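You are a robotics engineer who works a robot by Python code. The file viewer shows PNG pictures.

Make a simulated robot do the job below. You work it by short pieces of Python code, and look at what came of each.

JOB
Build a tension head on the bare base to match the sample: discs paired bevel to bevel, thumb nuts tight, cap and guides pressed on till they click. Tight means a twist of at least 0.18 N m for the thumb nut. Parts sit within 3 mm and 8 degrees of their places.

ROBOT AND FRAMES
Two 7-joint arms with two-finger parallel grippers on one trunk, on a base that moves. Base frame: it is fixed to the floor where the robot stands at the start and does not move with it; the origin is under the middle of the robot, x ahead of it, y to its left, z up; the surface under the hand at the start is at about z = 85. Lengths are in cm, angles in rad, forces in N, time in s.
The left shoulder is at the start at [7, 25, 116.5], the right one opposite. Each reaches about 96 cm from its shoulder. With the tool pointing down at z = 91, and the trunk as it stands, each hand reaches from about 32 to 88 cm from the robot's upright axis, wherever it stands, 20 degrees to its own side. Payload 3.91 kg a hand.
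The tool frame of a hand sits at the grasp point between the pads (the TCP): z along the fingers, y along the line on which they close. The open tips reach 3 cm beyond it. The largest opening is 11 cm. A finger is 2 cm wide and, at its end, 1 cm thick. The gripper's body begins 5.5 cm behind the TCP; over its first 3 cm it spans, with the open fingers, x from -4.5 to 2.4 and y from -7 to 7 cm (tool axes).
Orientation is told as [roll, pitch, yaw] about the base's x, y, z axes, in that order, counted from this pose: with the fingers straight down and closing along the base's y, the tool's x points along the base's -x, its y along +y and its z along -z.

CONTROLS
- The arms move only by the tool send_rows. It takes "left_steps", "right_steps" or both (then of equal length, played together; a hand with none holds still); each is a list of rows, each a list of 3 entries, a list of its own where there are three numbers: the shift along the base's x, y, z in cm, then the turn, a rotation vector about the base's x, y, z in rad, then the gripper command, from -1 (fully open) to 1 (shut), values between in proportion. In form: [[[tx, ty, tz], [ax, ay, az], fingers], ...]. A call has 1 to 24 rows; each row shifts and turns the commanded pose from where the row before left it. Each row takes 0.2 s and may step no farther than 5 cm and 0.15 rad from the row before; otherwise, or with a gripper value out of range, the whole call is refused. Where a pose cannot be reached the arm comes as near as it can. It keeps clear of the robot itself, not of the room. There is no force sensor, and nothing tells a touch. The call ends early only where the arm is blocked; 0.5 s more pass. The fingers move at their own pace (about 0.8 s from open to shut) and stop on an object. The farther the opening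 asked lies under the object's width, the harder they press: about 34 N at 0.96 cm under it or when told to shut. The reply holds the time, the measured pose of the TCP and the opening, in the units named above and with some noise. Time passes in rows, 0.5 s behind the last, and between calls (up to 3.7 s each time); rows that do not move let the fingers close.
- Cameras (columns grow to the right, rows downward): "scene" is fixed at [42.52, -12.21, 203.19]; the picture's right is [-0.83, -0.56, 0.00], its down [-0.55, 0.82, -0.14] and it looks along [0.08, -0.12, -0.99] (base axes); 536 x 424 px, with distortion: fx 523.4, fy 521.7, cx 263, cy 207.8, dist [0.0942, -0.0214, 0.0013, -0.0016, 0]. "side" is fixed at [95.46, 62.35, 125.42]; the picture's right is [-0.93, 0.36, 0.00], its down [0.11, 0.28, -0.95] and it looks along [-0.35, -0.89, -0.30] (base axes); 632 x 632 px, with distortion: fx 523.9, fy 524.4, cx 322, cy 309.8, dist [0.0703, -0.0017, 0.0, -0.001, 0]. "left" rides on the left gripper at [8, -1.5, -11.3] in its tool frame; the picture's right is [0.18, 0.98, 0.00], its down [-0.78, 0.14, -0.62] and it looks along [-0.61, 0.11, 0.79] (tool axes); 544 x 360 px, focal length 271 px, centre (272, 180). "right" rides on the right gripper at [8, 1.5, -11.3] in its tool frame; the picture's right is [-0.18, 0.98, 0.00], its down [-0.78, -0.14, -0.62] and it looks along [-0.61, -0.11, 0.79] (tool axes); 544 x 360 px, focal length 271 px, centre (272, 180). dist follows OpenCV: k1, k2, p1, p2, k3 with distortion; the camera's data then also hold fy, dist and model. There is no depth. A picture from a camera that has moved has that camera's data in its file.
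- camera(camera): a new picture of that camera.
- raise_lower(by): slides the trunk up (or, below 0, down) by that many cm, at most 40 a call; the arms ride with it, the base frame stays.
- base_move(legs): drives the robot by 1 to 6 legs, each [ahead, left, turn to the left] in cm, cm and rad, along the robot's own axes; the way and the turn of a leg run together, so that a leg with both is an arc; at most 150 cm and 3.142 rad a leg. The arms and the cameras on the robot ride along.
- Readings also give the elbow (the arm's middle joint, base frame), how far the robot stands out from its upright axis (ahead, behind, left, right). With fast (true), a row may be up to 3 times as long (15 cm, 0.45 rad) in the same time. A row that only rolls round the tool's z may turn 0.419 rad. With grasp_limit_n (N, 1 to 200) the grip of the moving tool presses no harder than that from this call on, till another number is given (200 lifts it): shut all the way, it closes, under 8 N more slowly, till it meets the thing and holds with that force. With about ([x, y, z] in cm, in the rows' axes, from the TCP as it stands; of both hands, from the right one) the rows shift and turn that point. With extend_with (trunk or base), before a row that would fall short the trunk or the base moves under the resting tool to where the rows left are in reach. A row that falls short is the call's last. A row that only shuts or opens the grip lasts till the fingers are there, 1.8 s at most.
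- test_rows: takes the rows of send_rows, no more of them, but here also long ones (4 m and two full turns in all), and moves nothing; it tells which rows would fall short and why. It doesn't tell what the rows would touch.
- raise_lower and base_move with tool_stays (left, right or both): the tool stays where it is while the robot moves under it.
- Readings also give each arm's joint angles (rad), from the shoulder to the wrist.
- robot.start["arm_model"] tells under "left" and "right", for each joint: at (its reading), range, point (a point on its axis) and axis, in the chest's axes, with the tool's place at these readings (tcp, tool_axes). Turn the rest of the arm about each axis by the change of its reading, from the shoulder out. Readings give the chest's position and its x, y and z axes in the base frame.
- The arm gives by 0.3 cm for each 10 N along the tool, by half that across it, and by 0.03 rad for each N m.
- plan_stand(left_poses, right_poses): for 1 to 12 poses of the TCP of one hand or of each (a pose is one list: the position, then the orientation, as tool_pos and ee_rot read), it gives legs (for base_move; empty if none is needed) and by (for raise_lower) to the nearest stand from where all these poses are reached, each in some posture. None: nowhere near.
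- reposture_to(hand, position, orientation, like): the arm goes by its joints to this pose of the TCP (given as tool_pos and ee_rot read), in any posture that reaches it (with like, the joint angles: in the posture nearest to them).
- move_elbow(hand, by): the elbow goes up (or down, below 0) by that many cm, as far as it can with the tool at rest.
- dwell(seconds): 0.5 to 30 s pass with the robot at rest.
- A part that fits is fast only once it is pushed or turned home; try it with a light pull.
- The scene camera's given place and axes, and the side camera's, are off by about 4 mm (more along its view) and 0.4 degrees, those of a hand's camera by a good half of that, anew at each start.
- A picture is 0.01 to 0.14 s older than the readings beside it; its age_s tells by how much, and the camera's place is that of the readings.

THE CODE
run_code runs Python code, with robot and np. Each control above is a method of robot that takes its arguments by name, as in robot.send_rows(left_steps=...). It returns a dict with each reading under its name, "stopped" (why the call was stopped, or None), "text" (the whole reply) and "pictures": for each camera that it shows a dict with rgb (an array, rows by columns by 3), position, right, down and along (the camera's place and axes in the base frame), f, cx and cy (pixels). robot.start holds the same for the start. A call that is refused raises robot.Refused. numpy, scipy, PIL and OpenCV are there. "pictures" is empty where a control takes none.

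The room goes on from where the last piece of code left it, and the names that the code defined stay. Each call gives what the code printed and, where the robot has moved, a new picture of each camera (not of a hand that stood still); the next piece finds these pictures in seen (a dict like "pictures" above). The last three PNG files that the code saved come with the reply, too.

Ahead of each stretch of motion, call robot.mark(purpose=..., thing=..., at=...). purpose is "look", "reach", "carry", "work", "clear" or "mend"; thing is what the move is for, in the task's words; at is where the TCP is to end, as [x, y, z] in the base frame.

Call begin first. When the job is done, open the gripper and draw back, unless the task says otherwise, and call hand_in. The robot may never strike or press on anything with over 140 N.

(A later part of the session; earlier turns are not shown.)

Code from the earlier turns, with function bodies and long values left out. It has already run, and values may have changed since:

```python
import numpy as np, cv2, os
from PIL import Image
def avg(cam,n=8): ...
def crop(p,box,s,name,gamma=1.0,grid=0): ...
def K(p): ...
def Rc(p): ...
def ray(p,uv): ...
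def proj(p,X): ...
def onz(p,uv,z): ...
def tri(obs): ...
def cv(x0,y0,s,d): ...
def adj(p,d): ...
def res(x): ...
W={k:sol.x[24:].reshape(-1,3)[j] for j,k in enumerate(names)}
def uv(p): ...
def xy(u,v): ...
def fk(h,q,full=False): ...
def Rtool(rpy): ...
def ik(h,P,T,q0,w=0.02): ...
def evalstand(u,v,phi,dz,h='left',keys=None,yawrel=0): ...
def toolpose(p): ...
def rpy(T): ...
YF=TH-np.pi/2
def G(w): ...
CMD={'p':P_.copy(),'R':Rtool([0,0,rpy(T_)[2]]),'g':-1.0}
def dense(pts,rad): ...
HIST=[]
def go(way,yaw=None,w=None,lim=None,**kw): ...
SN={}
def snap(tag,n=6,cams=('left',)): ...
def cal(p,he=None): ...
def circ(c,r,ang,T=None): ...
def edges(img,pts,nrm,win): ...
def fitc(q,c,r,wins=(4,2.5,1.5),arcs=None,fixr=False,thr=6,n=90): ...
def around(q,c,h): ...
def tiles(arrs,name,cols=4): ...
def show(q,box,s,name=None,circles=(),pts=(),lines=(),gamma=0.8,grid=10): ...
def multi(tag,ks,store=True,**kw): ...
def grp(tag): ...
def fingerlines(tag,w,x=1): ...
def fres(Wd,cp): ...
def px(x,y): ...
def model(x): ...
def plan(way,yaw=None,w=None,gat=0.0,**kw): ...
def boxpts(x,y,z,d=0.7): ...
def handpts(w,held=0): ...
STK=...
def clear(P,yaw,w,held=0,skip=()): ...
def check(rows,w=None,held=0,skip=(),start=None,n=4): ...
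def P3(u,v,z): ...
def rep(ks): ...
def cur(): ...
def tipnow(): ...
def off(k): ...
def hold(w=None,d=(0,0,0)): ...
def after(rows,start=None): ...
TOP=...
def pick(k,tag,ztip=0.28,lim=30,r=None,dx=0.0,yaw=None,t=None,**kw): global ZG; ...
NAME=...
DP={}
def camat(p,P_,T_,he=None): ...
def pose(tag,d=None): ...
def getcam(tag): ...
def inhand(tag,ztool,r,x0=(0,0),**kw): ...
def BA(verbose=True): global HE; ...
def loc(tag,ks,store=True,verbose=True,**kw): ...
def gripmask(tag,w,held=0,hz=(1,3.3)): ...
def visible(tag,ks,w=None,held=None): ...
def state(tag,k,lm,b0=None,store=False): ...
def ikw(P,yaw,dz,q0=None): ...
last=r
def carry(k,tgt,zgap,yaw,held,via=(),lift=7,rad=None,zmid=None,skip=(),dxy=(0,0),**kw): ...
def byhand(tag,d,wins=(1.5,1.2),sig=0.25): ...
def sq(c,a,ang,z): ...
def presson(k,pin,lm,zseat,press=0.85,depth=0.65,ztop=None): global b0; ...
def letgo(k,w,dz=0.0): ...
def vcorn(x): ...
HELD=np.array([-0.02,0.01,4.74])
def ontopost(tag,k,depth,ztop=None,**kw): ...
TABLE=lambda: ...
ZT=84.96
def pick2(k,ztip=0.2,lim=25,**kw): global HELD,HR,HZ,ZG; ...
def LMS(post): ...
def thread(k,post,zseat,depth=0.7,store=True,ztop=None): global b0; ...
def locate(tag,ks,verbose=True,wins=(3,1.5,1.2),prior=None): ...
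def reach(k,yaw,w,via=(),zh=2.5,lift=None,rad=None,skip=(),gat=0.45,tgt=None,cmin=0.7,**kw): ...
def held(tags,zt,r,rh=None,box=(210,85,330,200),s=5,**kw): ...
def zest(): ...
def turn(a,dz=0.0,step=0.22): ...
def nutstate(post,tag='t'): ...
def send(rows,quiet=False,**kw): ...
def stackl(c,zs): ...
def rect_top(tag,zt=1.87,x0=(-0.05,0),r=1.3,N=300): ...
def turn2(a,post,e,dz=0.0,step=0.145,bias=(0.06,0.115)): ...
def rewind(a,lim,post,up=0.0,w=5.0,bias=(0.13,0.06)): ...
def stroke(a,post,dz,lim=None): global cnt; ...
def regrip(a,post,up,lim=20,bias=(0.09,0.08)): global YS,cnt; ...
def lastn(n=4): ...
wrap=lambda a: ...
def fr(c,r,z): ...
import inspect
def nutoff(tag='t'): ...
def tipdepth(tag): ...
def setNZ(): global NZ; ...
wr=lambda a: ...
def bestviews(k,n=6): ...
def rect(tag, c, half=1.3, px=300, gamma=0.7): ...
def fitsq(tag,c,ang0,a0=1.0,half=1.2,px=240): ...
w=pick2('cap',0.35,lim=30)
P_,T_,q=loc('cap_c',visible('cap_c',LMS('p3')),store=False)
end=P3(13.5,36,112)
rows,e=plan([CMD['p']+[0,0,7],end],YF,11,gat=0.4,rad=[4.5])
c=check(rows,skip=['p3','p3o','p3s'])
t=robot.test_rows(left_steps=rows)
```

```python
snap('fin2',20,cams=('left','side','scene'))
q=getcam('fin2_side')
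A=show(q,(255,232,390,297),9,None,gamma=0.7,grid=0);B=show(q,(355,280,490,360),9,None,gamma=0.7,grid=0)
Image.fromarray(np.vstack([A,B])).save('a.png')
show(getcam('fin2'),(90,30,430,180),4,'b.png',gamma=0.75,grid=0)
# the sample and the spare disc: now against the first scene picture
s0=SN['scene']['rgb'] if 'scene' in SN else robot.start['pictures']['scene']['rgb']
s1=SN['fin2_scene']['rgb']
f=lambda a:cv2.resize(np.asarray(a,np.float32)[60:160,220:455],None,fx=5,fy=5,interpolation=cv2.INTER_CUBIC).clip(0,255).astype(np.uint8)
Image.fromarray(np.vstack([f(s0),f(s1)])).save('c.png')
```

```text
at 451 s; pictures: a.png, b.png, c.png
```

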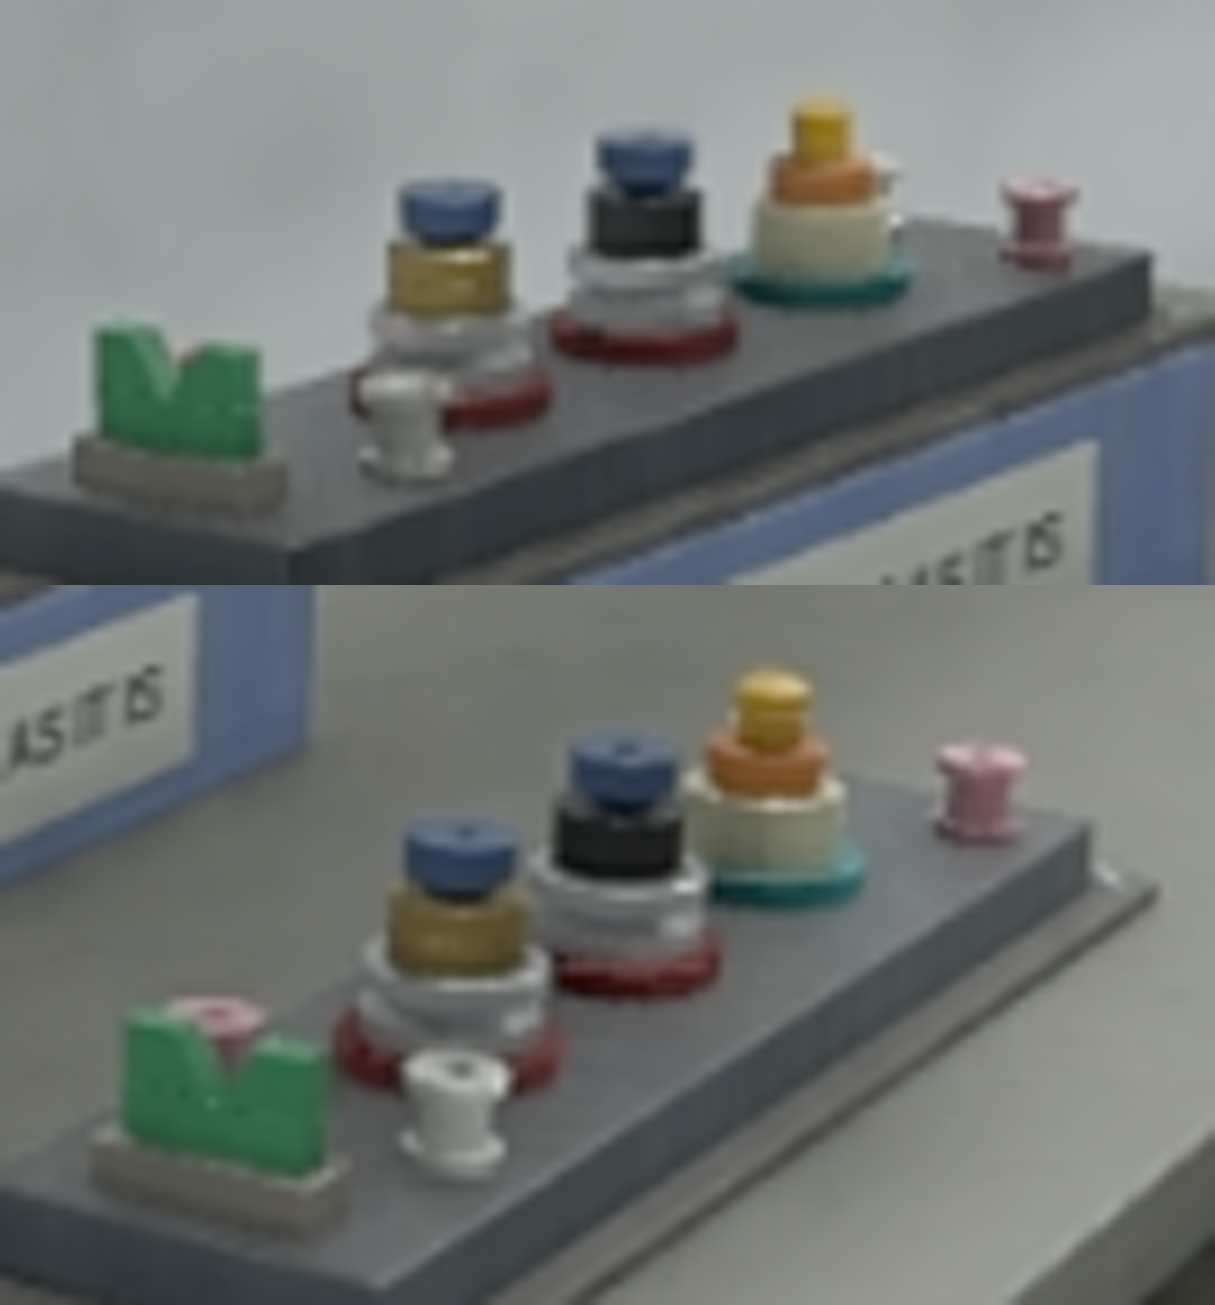

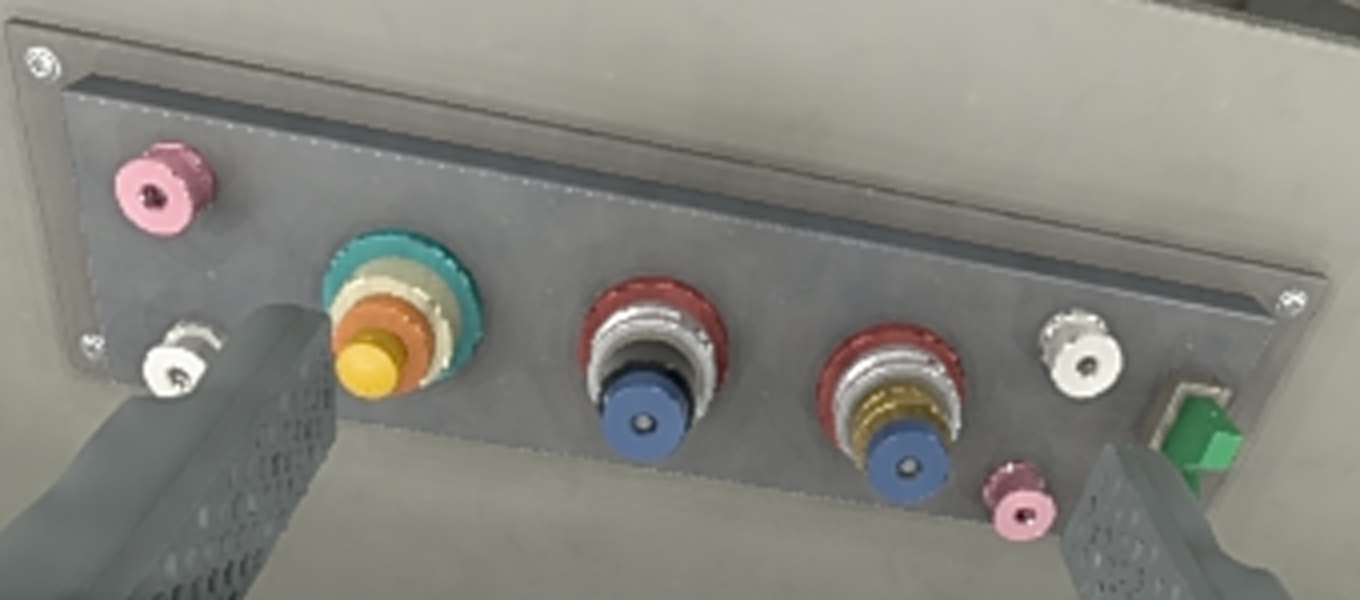

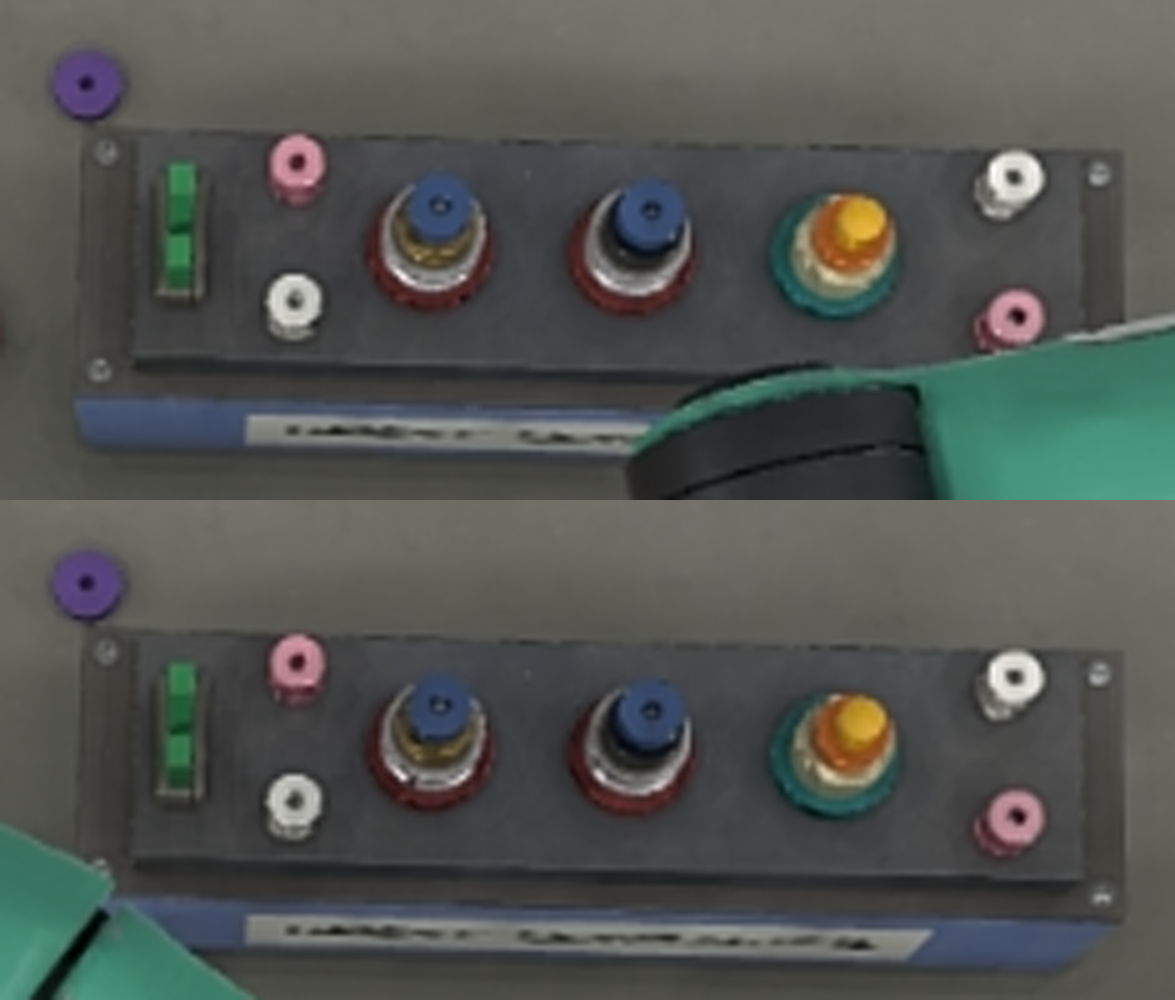

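```python
T=[show(getcam(t),(215,70,325,215),4,None,gamma=0.65) for t in ['green_g','green_c','v1']]
Image.fromarray(np.hstack(T)).save('a.png')
print({k:uv(W[k]).round(2).tolist()+[round(W[k][2],2)] for k in ['slot','sFL','sFR','sNL','sNR','spFL','spNL','green']})
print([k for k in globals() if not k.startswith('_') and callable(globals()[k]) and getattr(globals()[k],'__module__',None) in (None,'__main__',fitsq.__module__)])
T=[]
for t in ['red1_c','discU2_c','brass2_c','nut1_c','black_c','n21']:
    q=getcam(t);x=proj(q,W['slot']+[0,0,1])
    if 30<x[0]<520 and 30<x[1]<200: T.append(show(q,(x[0]-45,x[1]-50,x[0]+45,x[1]+50),4,None,gamma=0.65,grid=0));print(t)
hmin=min(a.shape[0] for a in T);Image.fromarray(np.hstack([a[:hmin] for a in T[:4]])).save('b.png')
```

```text
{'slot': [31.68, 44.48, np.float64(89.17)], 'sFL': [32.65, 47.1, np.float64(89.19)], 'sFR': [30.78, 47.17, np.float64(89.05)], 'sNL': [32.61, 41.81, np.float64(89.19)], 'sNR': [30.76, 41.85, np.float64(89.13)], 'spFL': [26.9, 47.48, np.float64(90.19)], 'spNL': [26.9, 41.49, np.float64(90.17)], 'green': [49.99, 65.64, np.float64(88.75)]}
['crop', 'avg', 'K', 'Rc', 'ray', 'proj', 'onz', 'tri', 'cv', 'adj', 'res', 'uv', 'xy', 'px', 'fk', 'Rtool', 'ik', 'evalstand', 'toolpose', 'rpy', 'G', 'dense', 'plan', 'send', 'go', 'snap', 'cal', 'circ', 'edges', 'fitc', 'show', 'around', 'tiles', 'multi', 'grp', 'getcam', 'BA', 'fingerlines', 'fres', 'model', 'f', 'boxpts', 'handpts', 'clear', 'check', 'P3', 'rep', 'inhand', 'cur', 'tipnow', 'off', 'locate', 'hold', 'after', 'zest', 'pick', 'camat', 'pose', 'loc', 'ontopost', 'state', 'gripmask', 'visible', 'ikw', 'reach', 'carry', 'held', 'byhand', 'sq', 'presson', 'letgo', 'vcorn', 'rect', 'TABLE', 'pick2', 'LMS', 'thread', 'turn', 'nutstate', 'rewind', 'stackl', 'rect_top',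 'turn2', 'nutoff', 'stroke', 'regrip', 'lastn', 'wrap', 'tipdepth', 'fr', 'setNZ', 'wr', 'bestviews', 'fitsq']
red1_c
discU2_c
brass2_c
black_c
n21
at 451 s; pictures: a.png, b.png
```

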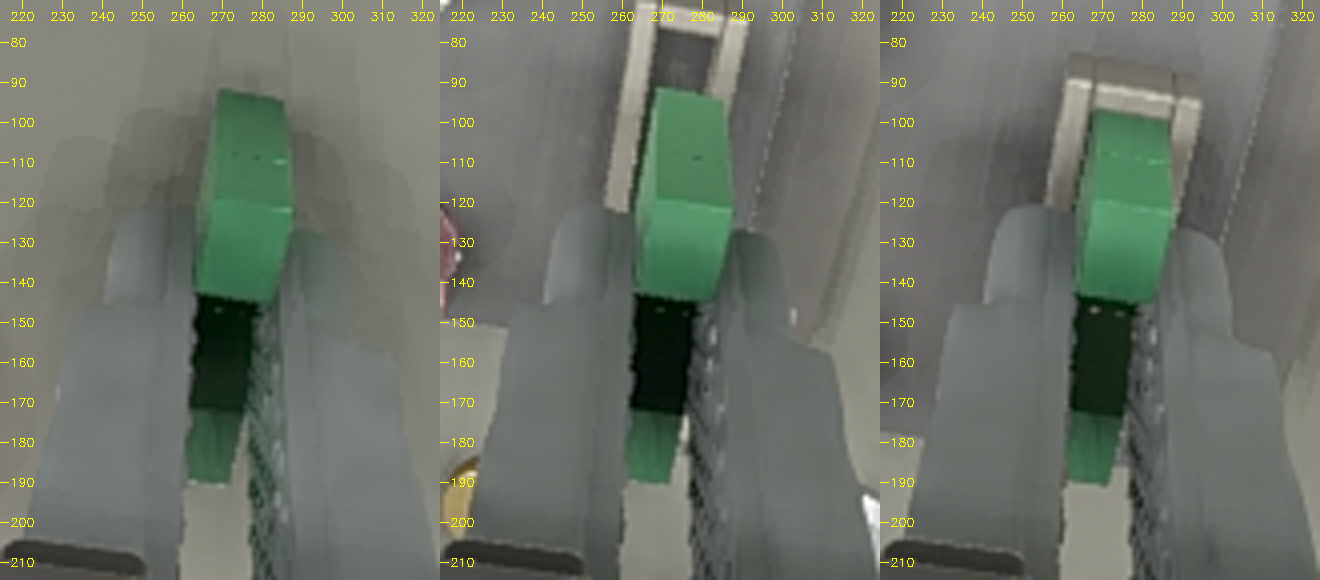

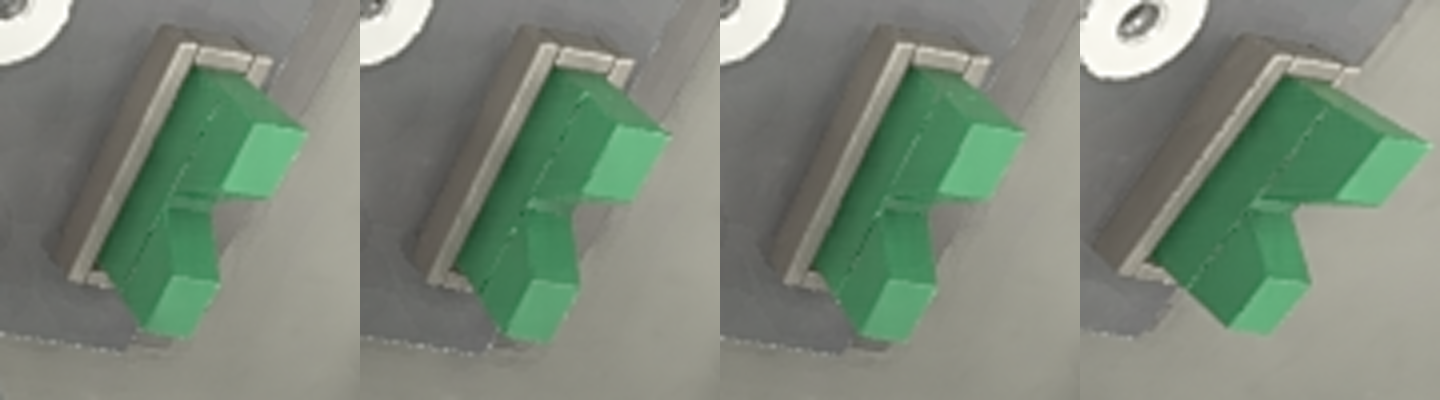

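```python
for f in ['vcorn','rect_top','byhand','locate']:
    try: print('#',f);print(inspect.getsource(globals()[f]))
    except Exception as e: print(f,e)
for i in range(34,45):
    p,y,P_,T_,tp,er,qq,w=HIST[i];print(i,uv(p).round(3),uv(P_).round(3),round(y-YF,4),round(wr(rpy(T_)[2]-YF),4))
for t in ['green_c','v1']:
    P_,T_=pose(t);print(t,uv(P_).round(3),P_[2].round(2),round(wr(rpy(T_)[2]-YF),4))
print(NAME.get('green'))
```

```text
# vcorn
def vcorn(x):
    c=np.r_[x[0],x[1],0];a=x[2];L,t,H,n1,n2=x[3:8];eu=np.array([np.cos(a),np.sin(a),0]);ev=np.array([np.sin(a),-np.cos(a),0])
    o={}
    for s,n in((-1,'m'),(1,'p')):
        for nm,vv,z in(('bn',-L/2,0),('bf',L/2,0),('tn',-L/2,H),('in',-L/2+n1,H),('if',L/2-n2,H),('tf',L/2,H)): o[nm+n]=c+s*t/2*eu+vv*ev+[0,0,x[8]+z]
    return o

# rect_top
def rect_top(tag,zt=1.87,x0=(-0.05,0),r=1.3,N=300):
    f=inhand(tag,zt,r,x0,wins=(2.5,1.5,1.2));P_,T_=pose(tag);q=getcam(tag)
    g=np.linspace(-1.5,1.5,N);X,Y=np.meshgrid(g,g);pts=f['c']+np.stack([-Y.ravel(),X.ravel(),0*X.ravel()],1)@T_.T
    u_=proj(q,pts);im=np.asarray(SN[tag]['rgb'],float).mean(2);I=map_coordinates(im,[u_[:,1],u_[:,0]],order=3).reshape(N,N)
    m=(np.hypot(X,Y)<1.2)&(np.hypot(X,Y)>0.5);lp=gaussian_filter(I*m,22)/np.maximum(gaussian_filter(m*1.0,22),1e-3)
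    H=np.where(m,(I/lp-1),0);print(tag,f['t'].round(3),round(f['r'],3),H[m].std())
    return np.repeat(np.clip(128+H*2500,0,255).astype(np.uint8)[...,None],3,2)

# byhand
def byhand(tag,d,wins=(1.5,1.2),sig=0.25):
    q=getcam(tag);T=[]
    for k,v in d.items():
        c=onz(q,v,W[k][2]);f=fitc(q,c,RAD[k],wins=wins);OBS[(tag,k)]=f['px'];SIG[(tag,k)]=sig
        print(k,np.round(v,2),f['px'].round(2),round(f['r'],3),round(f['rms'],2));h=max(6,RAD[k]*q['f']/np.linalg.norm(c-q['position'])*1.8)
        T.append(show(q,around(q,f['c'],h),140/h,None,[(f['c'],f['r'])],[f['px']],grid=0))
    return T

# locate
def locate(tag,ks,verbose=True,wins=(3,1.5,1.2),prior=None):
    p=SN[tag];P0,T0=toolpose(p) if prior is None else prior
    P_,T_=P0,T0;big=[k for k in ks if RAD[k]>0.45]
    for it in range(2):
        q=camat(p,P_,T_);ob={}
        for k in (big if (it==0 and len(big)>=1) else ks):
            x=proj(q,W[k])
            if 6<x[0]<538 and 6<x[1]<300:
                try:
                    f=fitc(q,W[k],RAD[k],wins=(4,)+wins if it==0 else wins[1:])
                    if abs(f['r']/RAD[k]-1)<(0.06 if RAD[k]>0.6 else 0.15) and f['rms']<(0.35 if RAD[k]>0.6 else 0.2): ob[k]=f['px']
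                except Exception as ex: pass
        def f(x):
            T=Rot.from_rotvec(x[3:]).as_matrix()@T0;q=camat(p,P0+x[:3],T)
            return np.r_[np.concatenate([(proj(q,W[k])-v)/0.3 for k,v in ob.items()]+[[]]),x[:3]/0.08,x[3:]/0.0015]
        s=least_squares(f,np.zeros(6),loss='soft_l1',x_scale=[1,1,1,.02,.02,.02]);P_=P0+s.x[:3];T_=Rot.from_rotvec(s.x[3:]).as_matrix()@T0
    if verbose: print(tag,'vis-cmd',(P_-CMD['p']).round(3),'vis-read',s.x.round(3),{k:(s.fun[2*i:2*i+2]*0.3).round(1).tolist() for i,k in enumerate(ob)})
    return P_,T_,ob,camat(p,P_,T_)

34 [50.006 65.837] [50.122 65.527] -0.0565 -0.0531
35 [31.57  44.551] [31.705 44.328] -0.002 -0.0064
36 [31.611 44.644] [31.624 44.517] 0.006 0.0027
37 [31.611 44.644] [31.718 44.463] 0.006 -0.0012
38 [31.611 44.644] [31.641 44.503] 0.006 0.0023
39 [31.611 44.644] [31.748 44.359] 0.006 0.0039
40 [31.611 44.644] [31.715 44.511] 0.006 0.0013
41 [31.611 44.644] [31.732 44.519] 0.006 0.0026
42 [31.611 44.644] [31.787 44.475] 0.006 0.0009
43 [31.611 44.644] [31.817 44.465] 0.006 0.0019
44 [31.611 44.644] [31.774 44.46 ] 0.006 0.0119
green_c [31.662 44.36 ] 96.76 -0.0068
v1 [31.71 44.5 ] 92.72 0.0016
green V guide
at 451 s; pictures: none, as the robot has not moved
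```

```python
BI=np.array([0.11,0.22,0.15])
h=np.r_[W['slot'][:2],96.0]-BI
rows,e=plan([h+[0,0,5],h],YF-0.006,3.8,gat=0.0,rad=[4])
c=check(rows);t=robot.test_rows(left_steps=rows);print(t['text'][:200])
if c>0.8 and 'every row is in reach' in t['text']:
    robot.mark(purpose='reach',thing='V guide',at=[*W['slot'][:2].round(1).tolist(),92.6])
    send(rows);snap('green_h2');DP.pop('green_h2',None)
    HR=0;P_,T_,q=loc('green_h2',visible('green_h2',['spFL','spNL','nutA']),store=False)
    print(uv(P_).round(3),P_[2],wr(rpy(T_)[2]-YF))
    u0,v0=uv(W['slot'])[:2]
    L=[[P3(u0+a*0.5,v0+b*2.2,91.8) for a,b in((-1,-1),(1,-1),(1,1),(-1,1),(-1,-1))],[P3(u0+a*0.95,v0+b*2.65,89.17) for a,b in((-1,-1),(1,-1),(1,1),(-1,1),(-1,-1))]]
    show(q,(225,65,325,185),8,'a.png',lines=L,gamma=0.7)
```

```text
clearance [('vguide', 1.5), ('pinFL', 3.1), ('pinNL', 3.2), ('slot', 3.7)]
every row is in reach
t=454.3 n=10 P=[ 50.61  -20.647  96.   ] err=[0.155 0.203 0.15 ] rot=[-0.0008  0.0048  0.0112] w=3.82 q=[1.415, 0.686, -2.005, 2.033, -1.941, 1.159, -1.213] chest=136.38 {"left joints allow a turn about the tool's z of": [1.92, -4.887]}
green_h2 vis-cmd [0.097 0.172 0.122] vis-read [-0.058 -0.03  -0.029  0.     0.     0.   ] {'spNL': [-0.1, -0.0], 'nutA': [0.1, 0.0]}
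[31.649 44.514] 95.97155960519721 0.005412754485984994
at 454 s; pictures: scene, left, side, a.png
```

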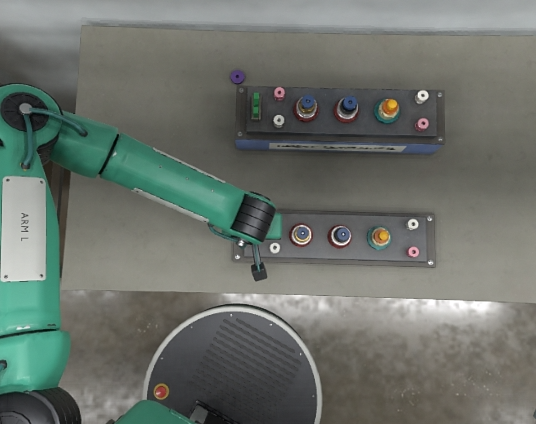

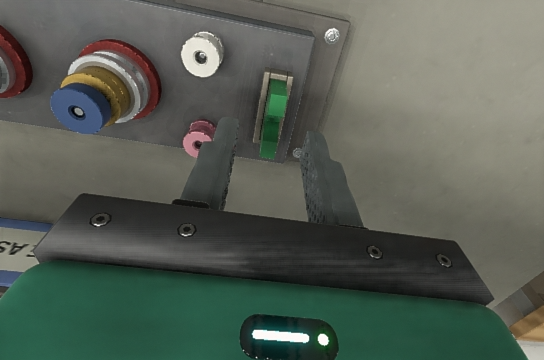

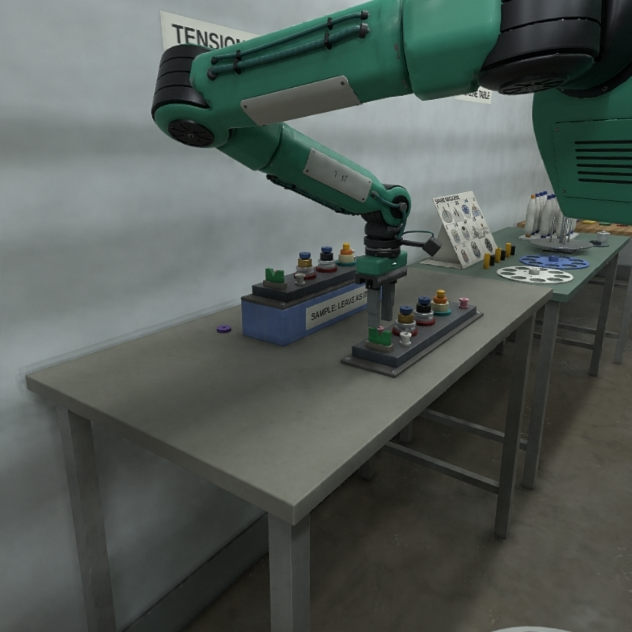

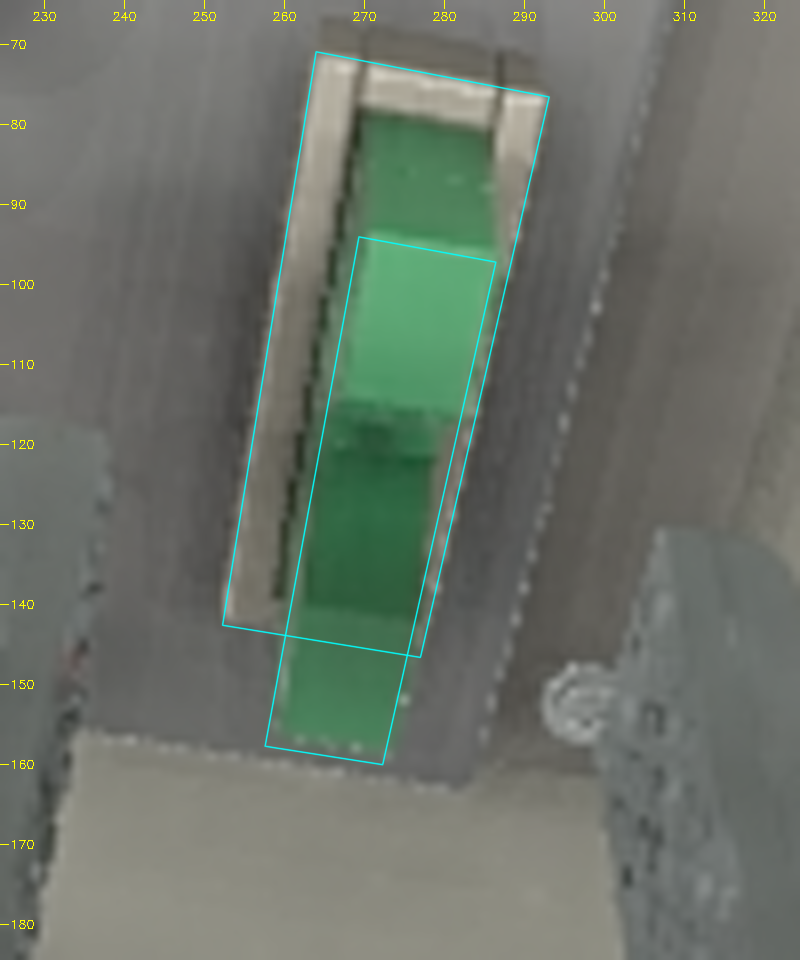

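```python
d=P3(31.73,44.45,92.65)-P_
rows,e=plan([CMD['p']+d*[1,1,0.45],CMD['p']+d],YF-0.010,None,rad=1.5,acc=0.45,vmax=1.0,yspan=(0,0.6))
rows+=[[[0,0,0],[0,0,0],rows[-1][2]],[[0,0,0],[0,0,0],1.0]]
send(rows,grasp_limit_n=34)
LM=['spFL','spNL','nutA'];HR=0
snap('green_g2');DP.pop('green_g2',None);Pg,Tg,q=loc('green_g2',visible('green_g2',LM),store=False);print(uv(Pg).round(3),Pg[2],wr(rpy(Tg)[2]-YF))
if 0.8<last['left_width']<1.15:
    robot.mark(purpose='work',thing='lift the V guide clear of its slot',at=[*W['slot'][:2].round(1).tolist(),94.6])
    go([CMD['p']+[0,0,1.9]],acc=0.25,vmax=0.5)
    snap('green_l2');DP.pop('green_l2',None);P_,T_,q=loc('green_l2',visible('green_l2',LM),store=False);print(uv(P_).round(3),P_[2],wr(rpy(T_)[2]-YF))
    tiles([show(getcam(t),(235,70,315,200),6,None,gamma=0.7) for t in ['green_g2','green_l2']],'a.png')
```

```text
t=456.5 n=8 P=[ 50.61  -20.56   92.628] err=[0.121 0.193 0.1  ] rot=[0.0018 0.0006 0.0082] w=0.94 q=[1.358, 0.663, -2.025, 1.983, -1.998, 1.124, -1.215] chest=136.39 {"left joints allow a turn about the tool's z of": [1.92, -5.061]}
green_g2 vis-cmd [0.082 0.17  0.16 ] vis-read [-0.039 -0.023  0.06  -0.    -0.     0.   ] {'spFL': [0.1, 0.2], 'spNL': [-0.1, -0.0], 'nutA': [-0.0, -0.1]}
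[31.715 44.444] 92.68795936477939 -0.0017260142545185708
t=458.1 n=6 P=[ 50.558 -20.524  94.714] err=[0.068 0.229 0.285] rot=[0.001  0.0022 0.0091] w=0.94 q=[1.388, 0.677, -2.009, 2.014, -1.969, 1.15, -1.218] chest=136.39 {"left joints allow a turn about the tool's z of": [1.92, -4.887]}
green_l2 vis-cmd [0.076 0.187 0.172] vis-read [ 0.008 -0.041 -0.113 -0.    -0.001 -0.001] {'spFL': [-0.2, 0.1], 'spNL': [0.0, 0.1], 'nutA': [0.1, -0.3]}
[31.72  44.426] 94.60033338046291 -0.0015433440794305753
at 458 s; pictures: scene, left, side, a.png
```

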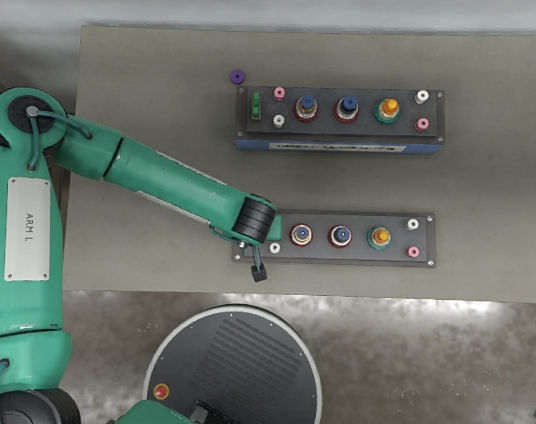

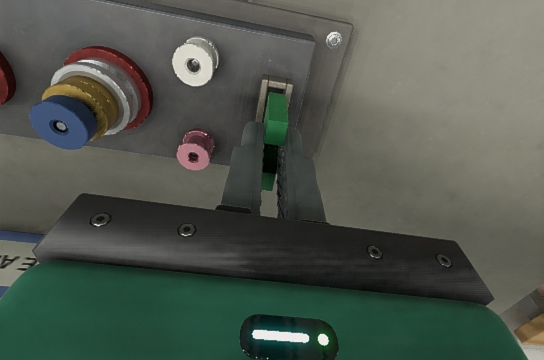

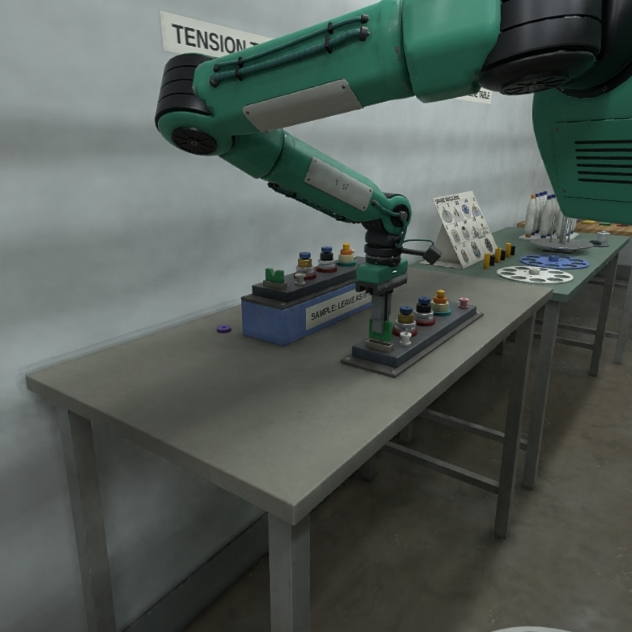

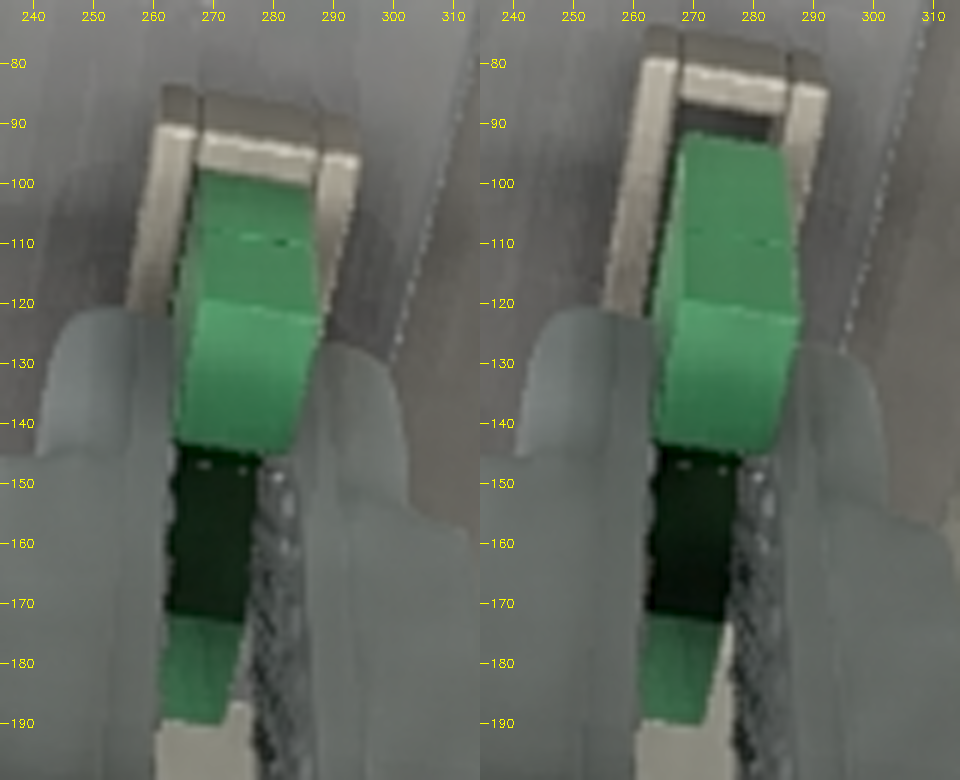

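```python
robot.mark(purpose='work',thing='press the V guide home',at=[*W['slot'][:2].round(1).tolist(),92.7])
b0=P_-CMD['p']
def vs(tag):
    snap(tag,4);DP.pop(tag,None);P_,T_,q=loc(tag,visible(tag,LM),store=False);dz=(P_-CMD['p'])[2]-b0[2]
    print('  TCP',uv(P_).round(3),'above seat',round(P_[2]-Pg[2],3),'sprung',round(dz,3));return P_,dz
d=P3(31.70,44.47,Pg[2]+0.65)-P_
go([CMD['p']+d*[1,1,0.3],CMD['p']+d],rad=0.3,acc=0.25,vmax=0.4)
P1,dz=vs('t')
if dz<0.2:
    go([CMD['p']+[0,0,Pg[2]-P1[2]-1.1]],acc=0.3,vmax=0.4);P2,dz=vs('green_p2')
    robot.mark(purpose='work',thing='light pull on the V guide',at=[*W['slot'][:2].round(1).tolist(),92.9])
    go([CMD['p']+[0,0,dz+0.27]],acc=0.5,vmax=0.5);P4,dz2=vs('green_q2')
    tiles([show(getcam(t),(245,75,305,135),7,None,gamma=0.7) for t in ['green_g2','green_p2','green_q2']],'a.png')
```

```text
t=459.3 n=5 P=[ 50.572 -20.636  93.361] err=[0.076 0.164 0.195] rot=[0.0038 0.0018 0.0083] w=0.94 q=[1.365, 0.668, -2.016, 1.99, -1.986, 1.134, -1.222] chest=136.39 {"left joints allow a turn about the tool's z of": [1.92, -5.061]}
t vis-cmd [0.106 0.15  0.193] vis-read [ 0.03  -0.015 -0.002  0.    -0.     0.   ] {'spFL': [0.2, 0.0], 'spNL': [-0.1, 0.1], 'nutA': [-0.0, -0.1]}
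  TCP [31.705 44.518] above seat 0.671 sprung 0.021
t=460.7 n=6 P=[ 50.59  -20.587  92.612] err=[0.094 0.213 1.217] rot=[ 0.0035 -0.0008  0.0058] w=0.94 q=[1.351, 0.661, -2.018, 1.972, -1.997, 1.129, -1.223] chest=136.33 {"left joints allow a turn about the tool's z of": [1.92, -5.061]}
green_p2 vis-cmd [0.061 0.198 1.246] vis-read [-0.033 -0.016  0.029 -0.    -0.     0.   ] {'spFL': [0.1, 0.1], 'spNL': [-0.1, -0.0], 'nutA': [0.0, -0.0]}
  TCP [31.693 44.453] above seat -0.047 sprung 1.074
t=461.9 n=4 P=[ 50.435 -20.421  92.971] err=[-0.061  0.38   0.232] rot=[0.0019 0.0002 0.0068] w=0.94 q=[1.354, 0.667, -2.014, 1.986, -1.997, 1.133, -1.218] chest=136.4 {"left joints allow a turn about the tool's z of": [1.92, -5.061]}
green_q2 vis-cmd [0.044 0.196 0.162] vis-read [ 0.105 -0.183 -0.071  0.    -0.     0.   ] {'spFL': [0.1, -0.1], 'spNL': [-0.1, 0.1], 'nutA': [0.1, -0.0]}
  TCP [31.678 44.445] above seat 0.213 sprung -0.01
at 462 s; pictures: scene, left, side, a.png
```

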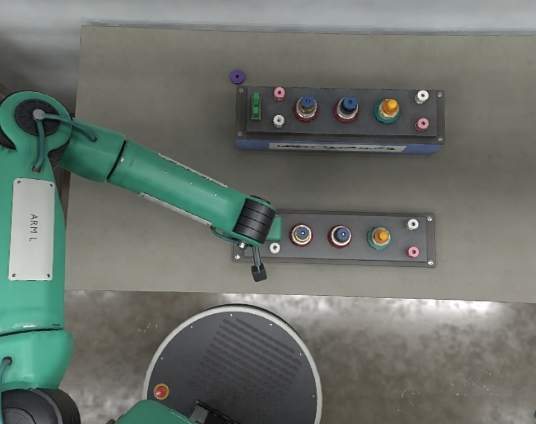

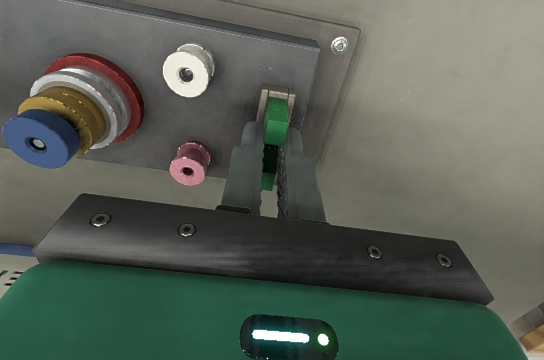

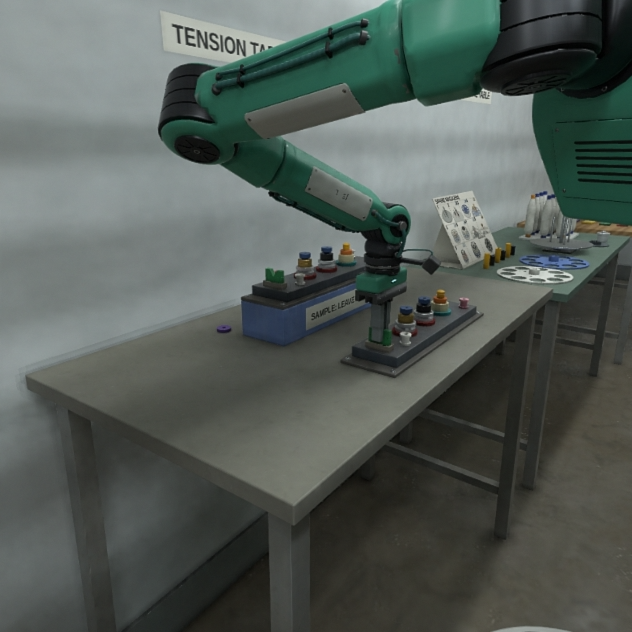

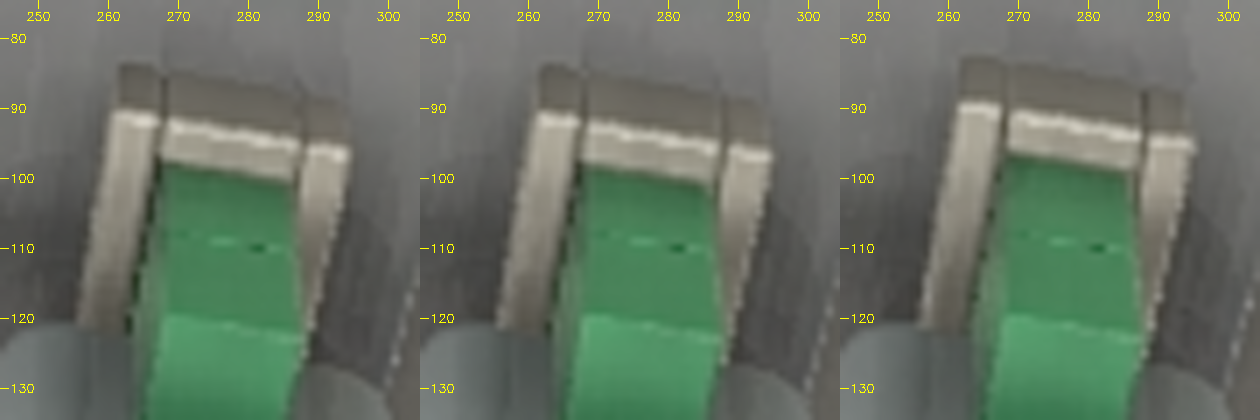

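```python
robot.mark(purpose='work',thing='seat the V guide',at=[*W['slot'][:2].round(1).tolist(),92.6])
end=P3(38,38,110)
rows=hold(None,(0.0,0.0,-0.18))+hold(None,(0.0,0.0,-0.15))+hold(None)+hold(3.2)
send(rows)
rows,e=plan([CMD['p']+[0,0,8],end],YF,11,gat=0.5,rad=[4.5])
c=check(rows,skip=['vguide','slot']);t=robot.test_rows(left_steps=rows);print(t['text'][:200])
if c>1 and 'every row is in reach' in t['text'] and last['left_width']>2.5:
    robot.mark(purpose='clear',thing='finished tension head',at=end.round(1).tolist())
    send(rows);snap('fin3',16,cams=('left','side','scene'))
    q=getcam('fin3_side')
    A=show(getcam('fin2_side'),(355,280,490,360),8,None,gamma=0.7,grid=0);B=show(q,(355,280,490,360),8,None,gamma=0.7,grid=0)
    Image.fromarray(np.vstack([A,B])).save('a.png')
```

```text
t=462.9 n=4 P=[ 50.397 -20.511  92.636] err=[-0.099  0.29   0.227] rot=[0.0019 0.0021 0.009 ] w=3.23 q=[1.349, 0.665, -2.016, 1.981, -2.0, 1.131, -1.218] chest=136.42 {"left joints allow a turn about the tool's z of": [1.92, -5.061]}
clearance [('pinFL', 1.6), ('plate', 1.7), ('pinNL', 1.8), ('p1', 4.2)]
every row is in reach
t=465.1 n=9 P=[ 52.717 -11.536 110.127] err=[0.283 0.241 0.127] rot=[-0.0001  0.0028  0.0115] w=11.0 q=[1.642, 0.883, -1.915, 2.449, -1.768, 1.353, -1.08] chest=136.31 {"left joints allow a turn about the tool's z of": [1.92, -4.189]}
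at 465 s; pictures: scene, left, side, a.png
```

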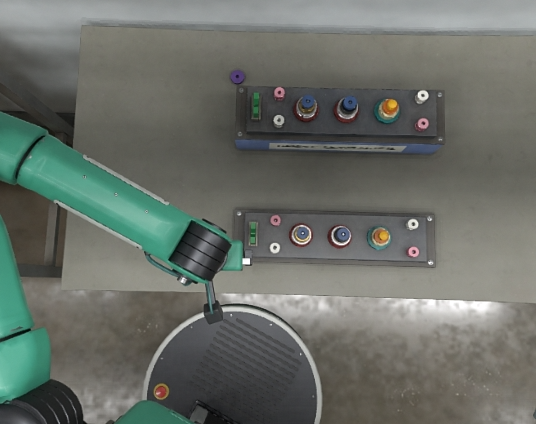

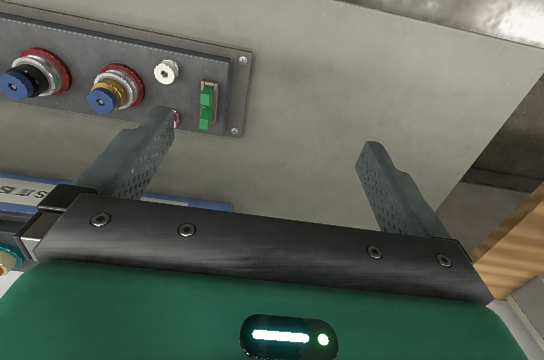

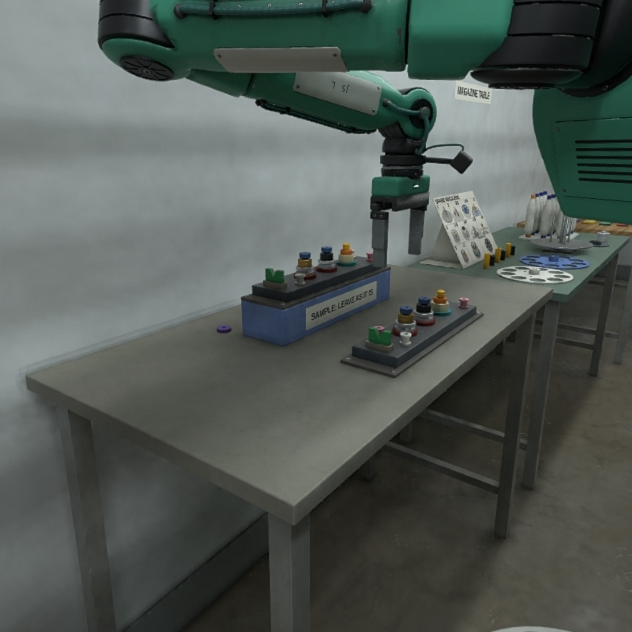

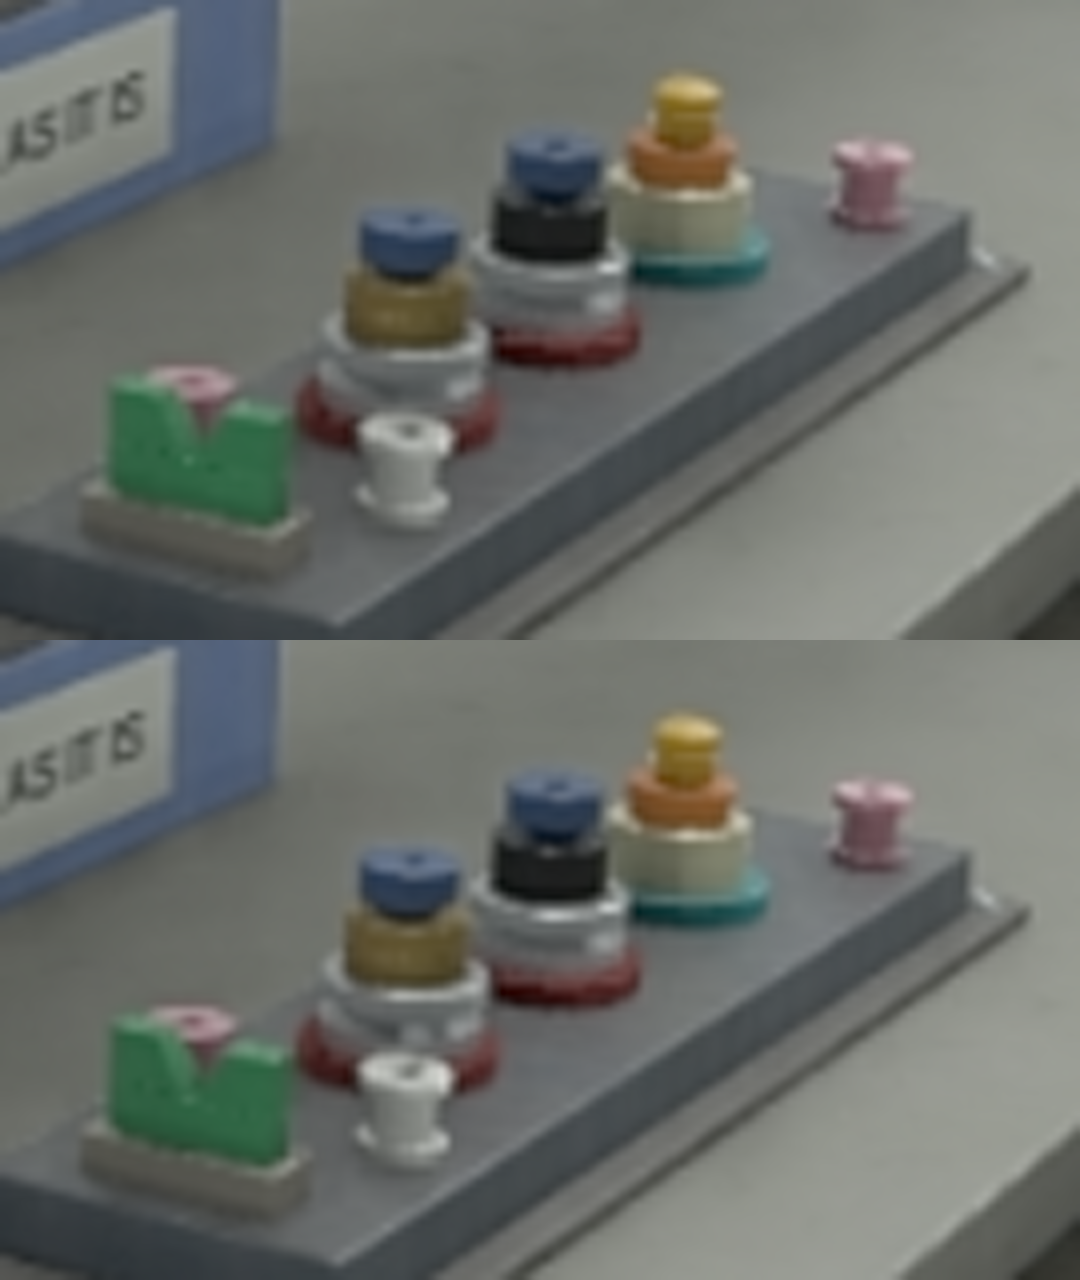

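Request:
hand_in()

```text
Handed in.
```

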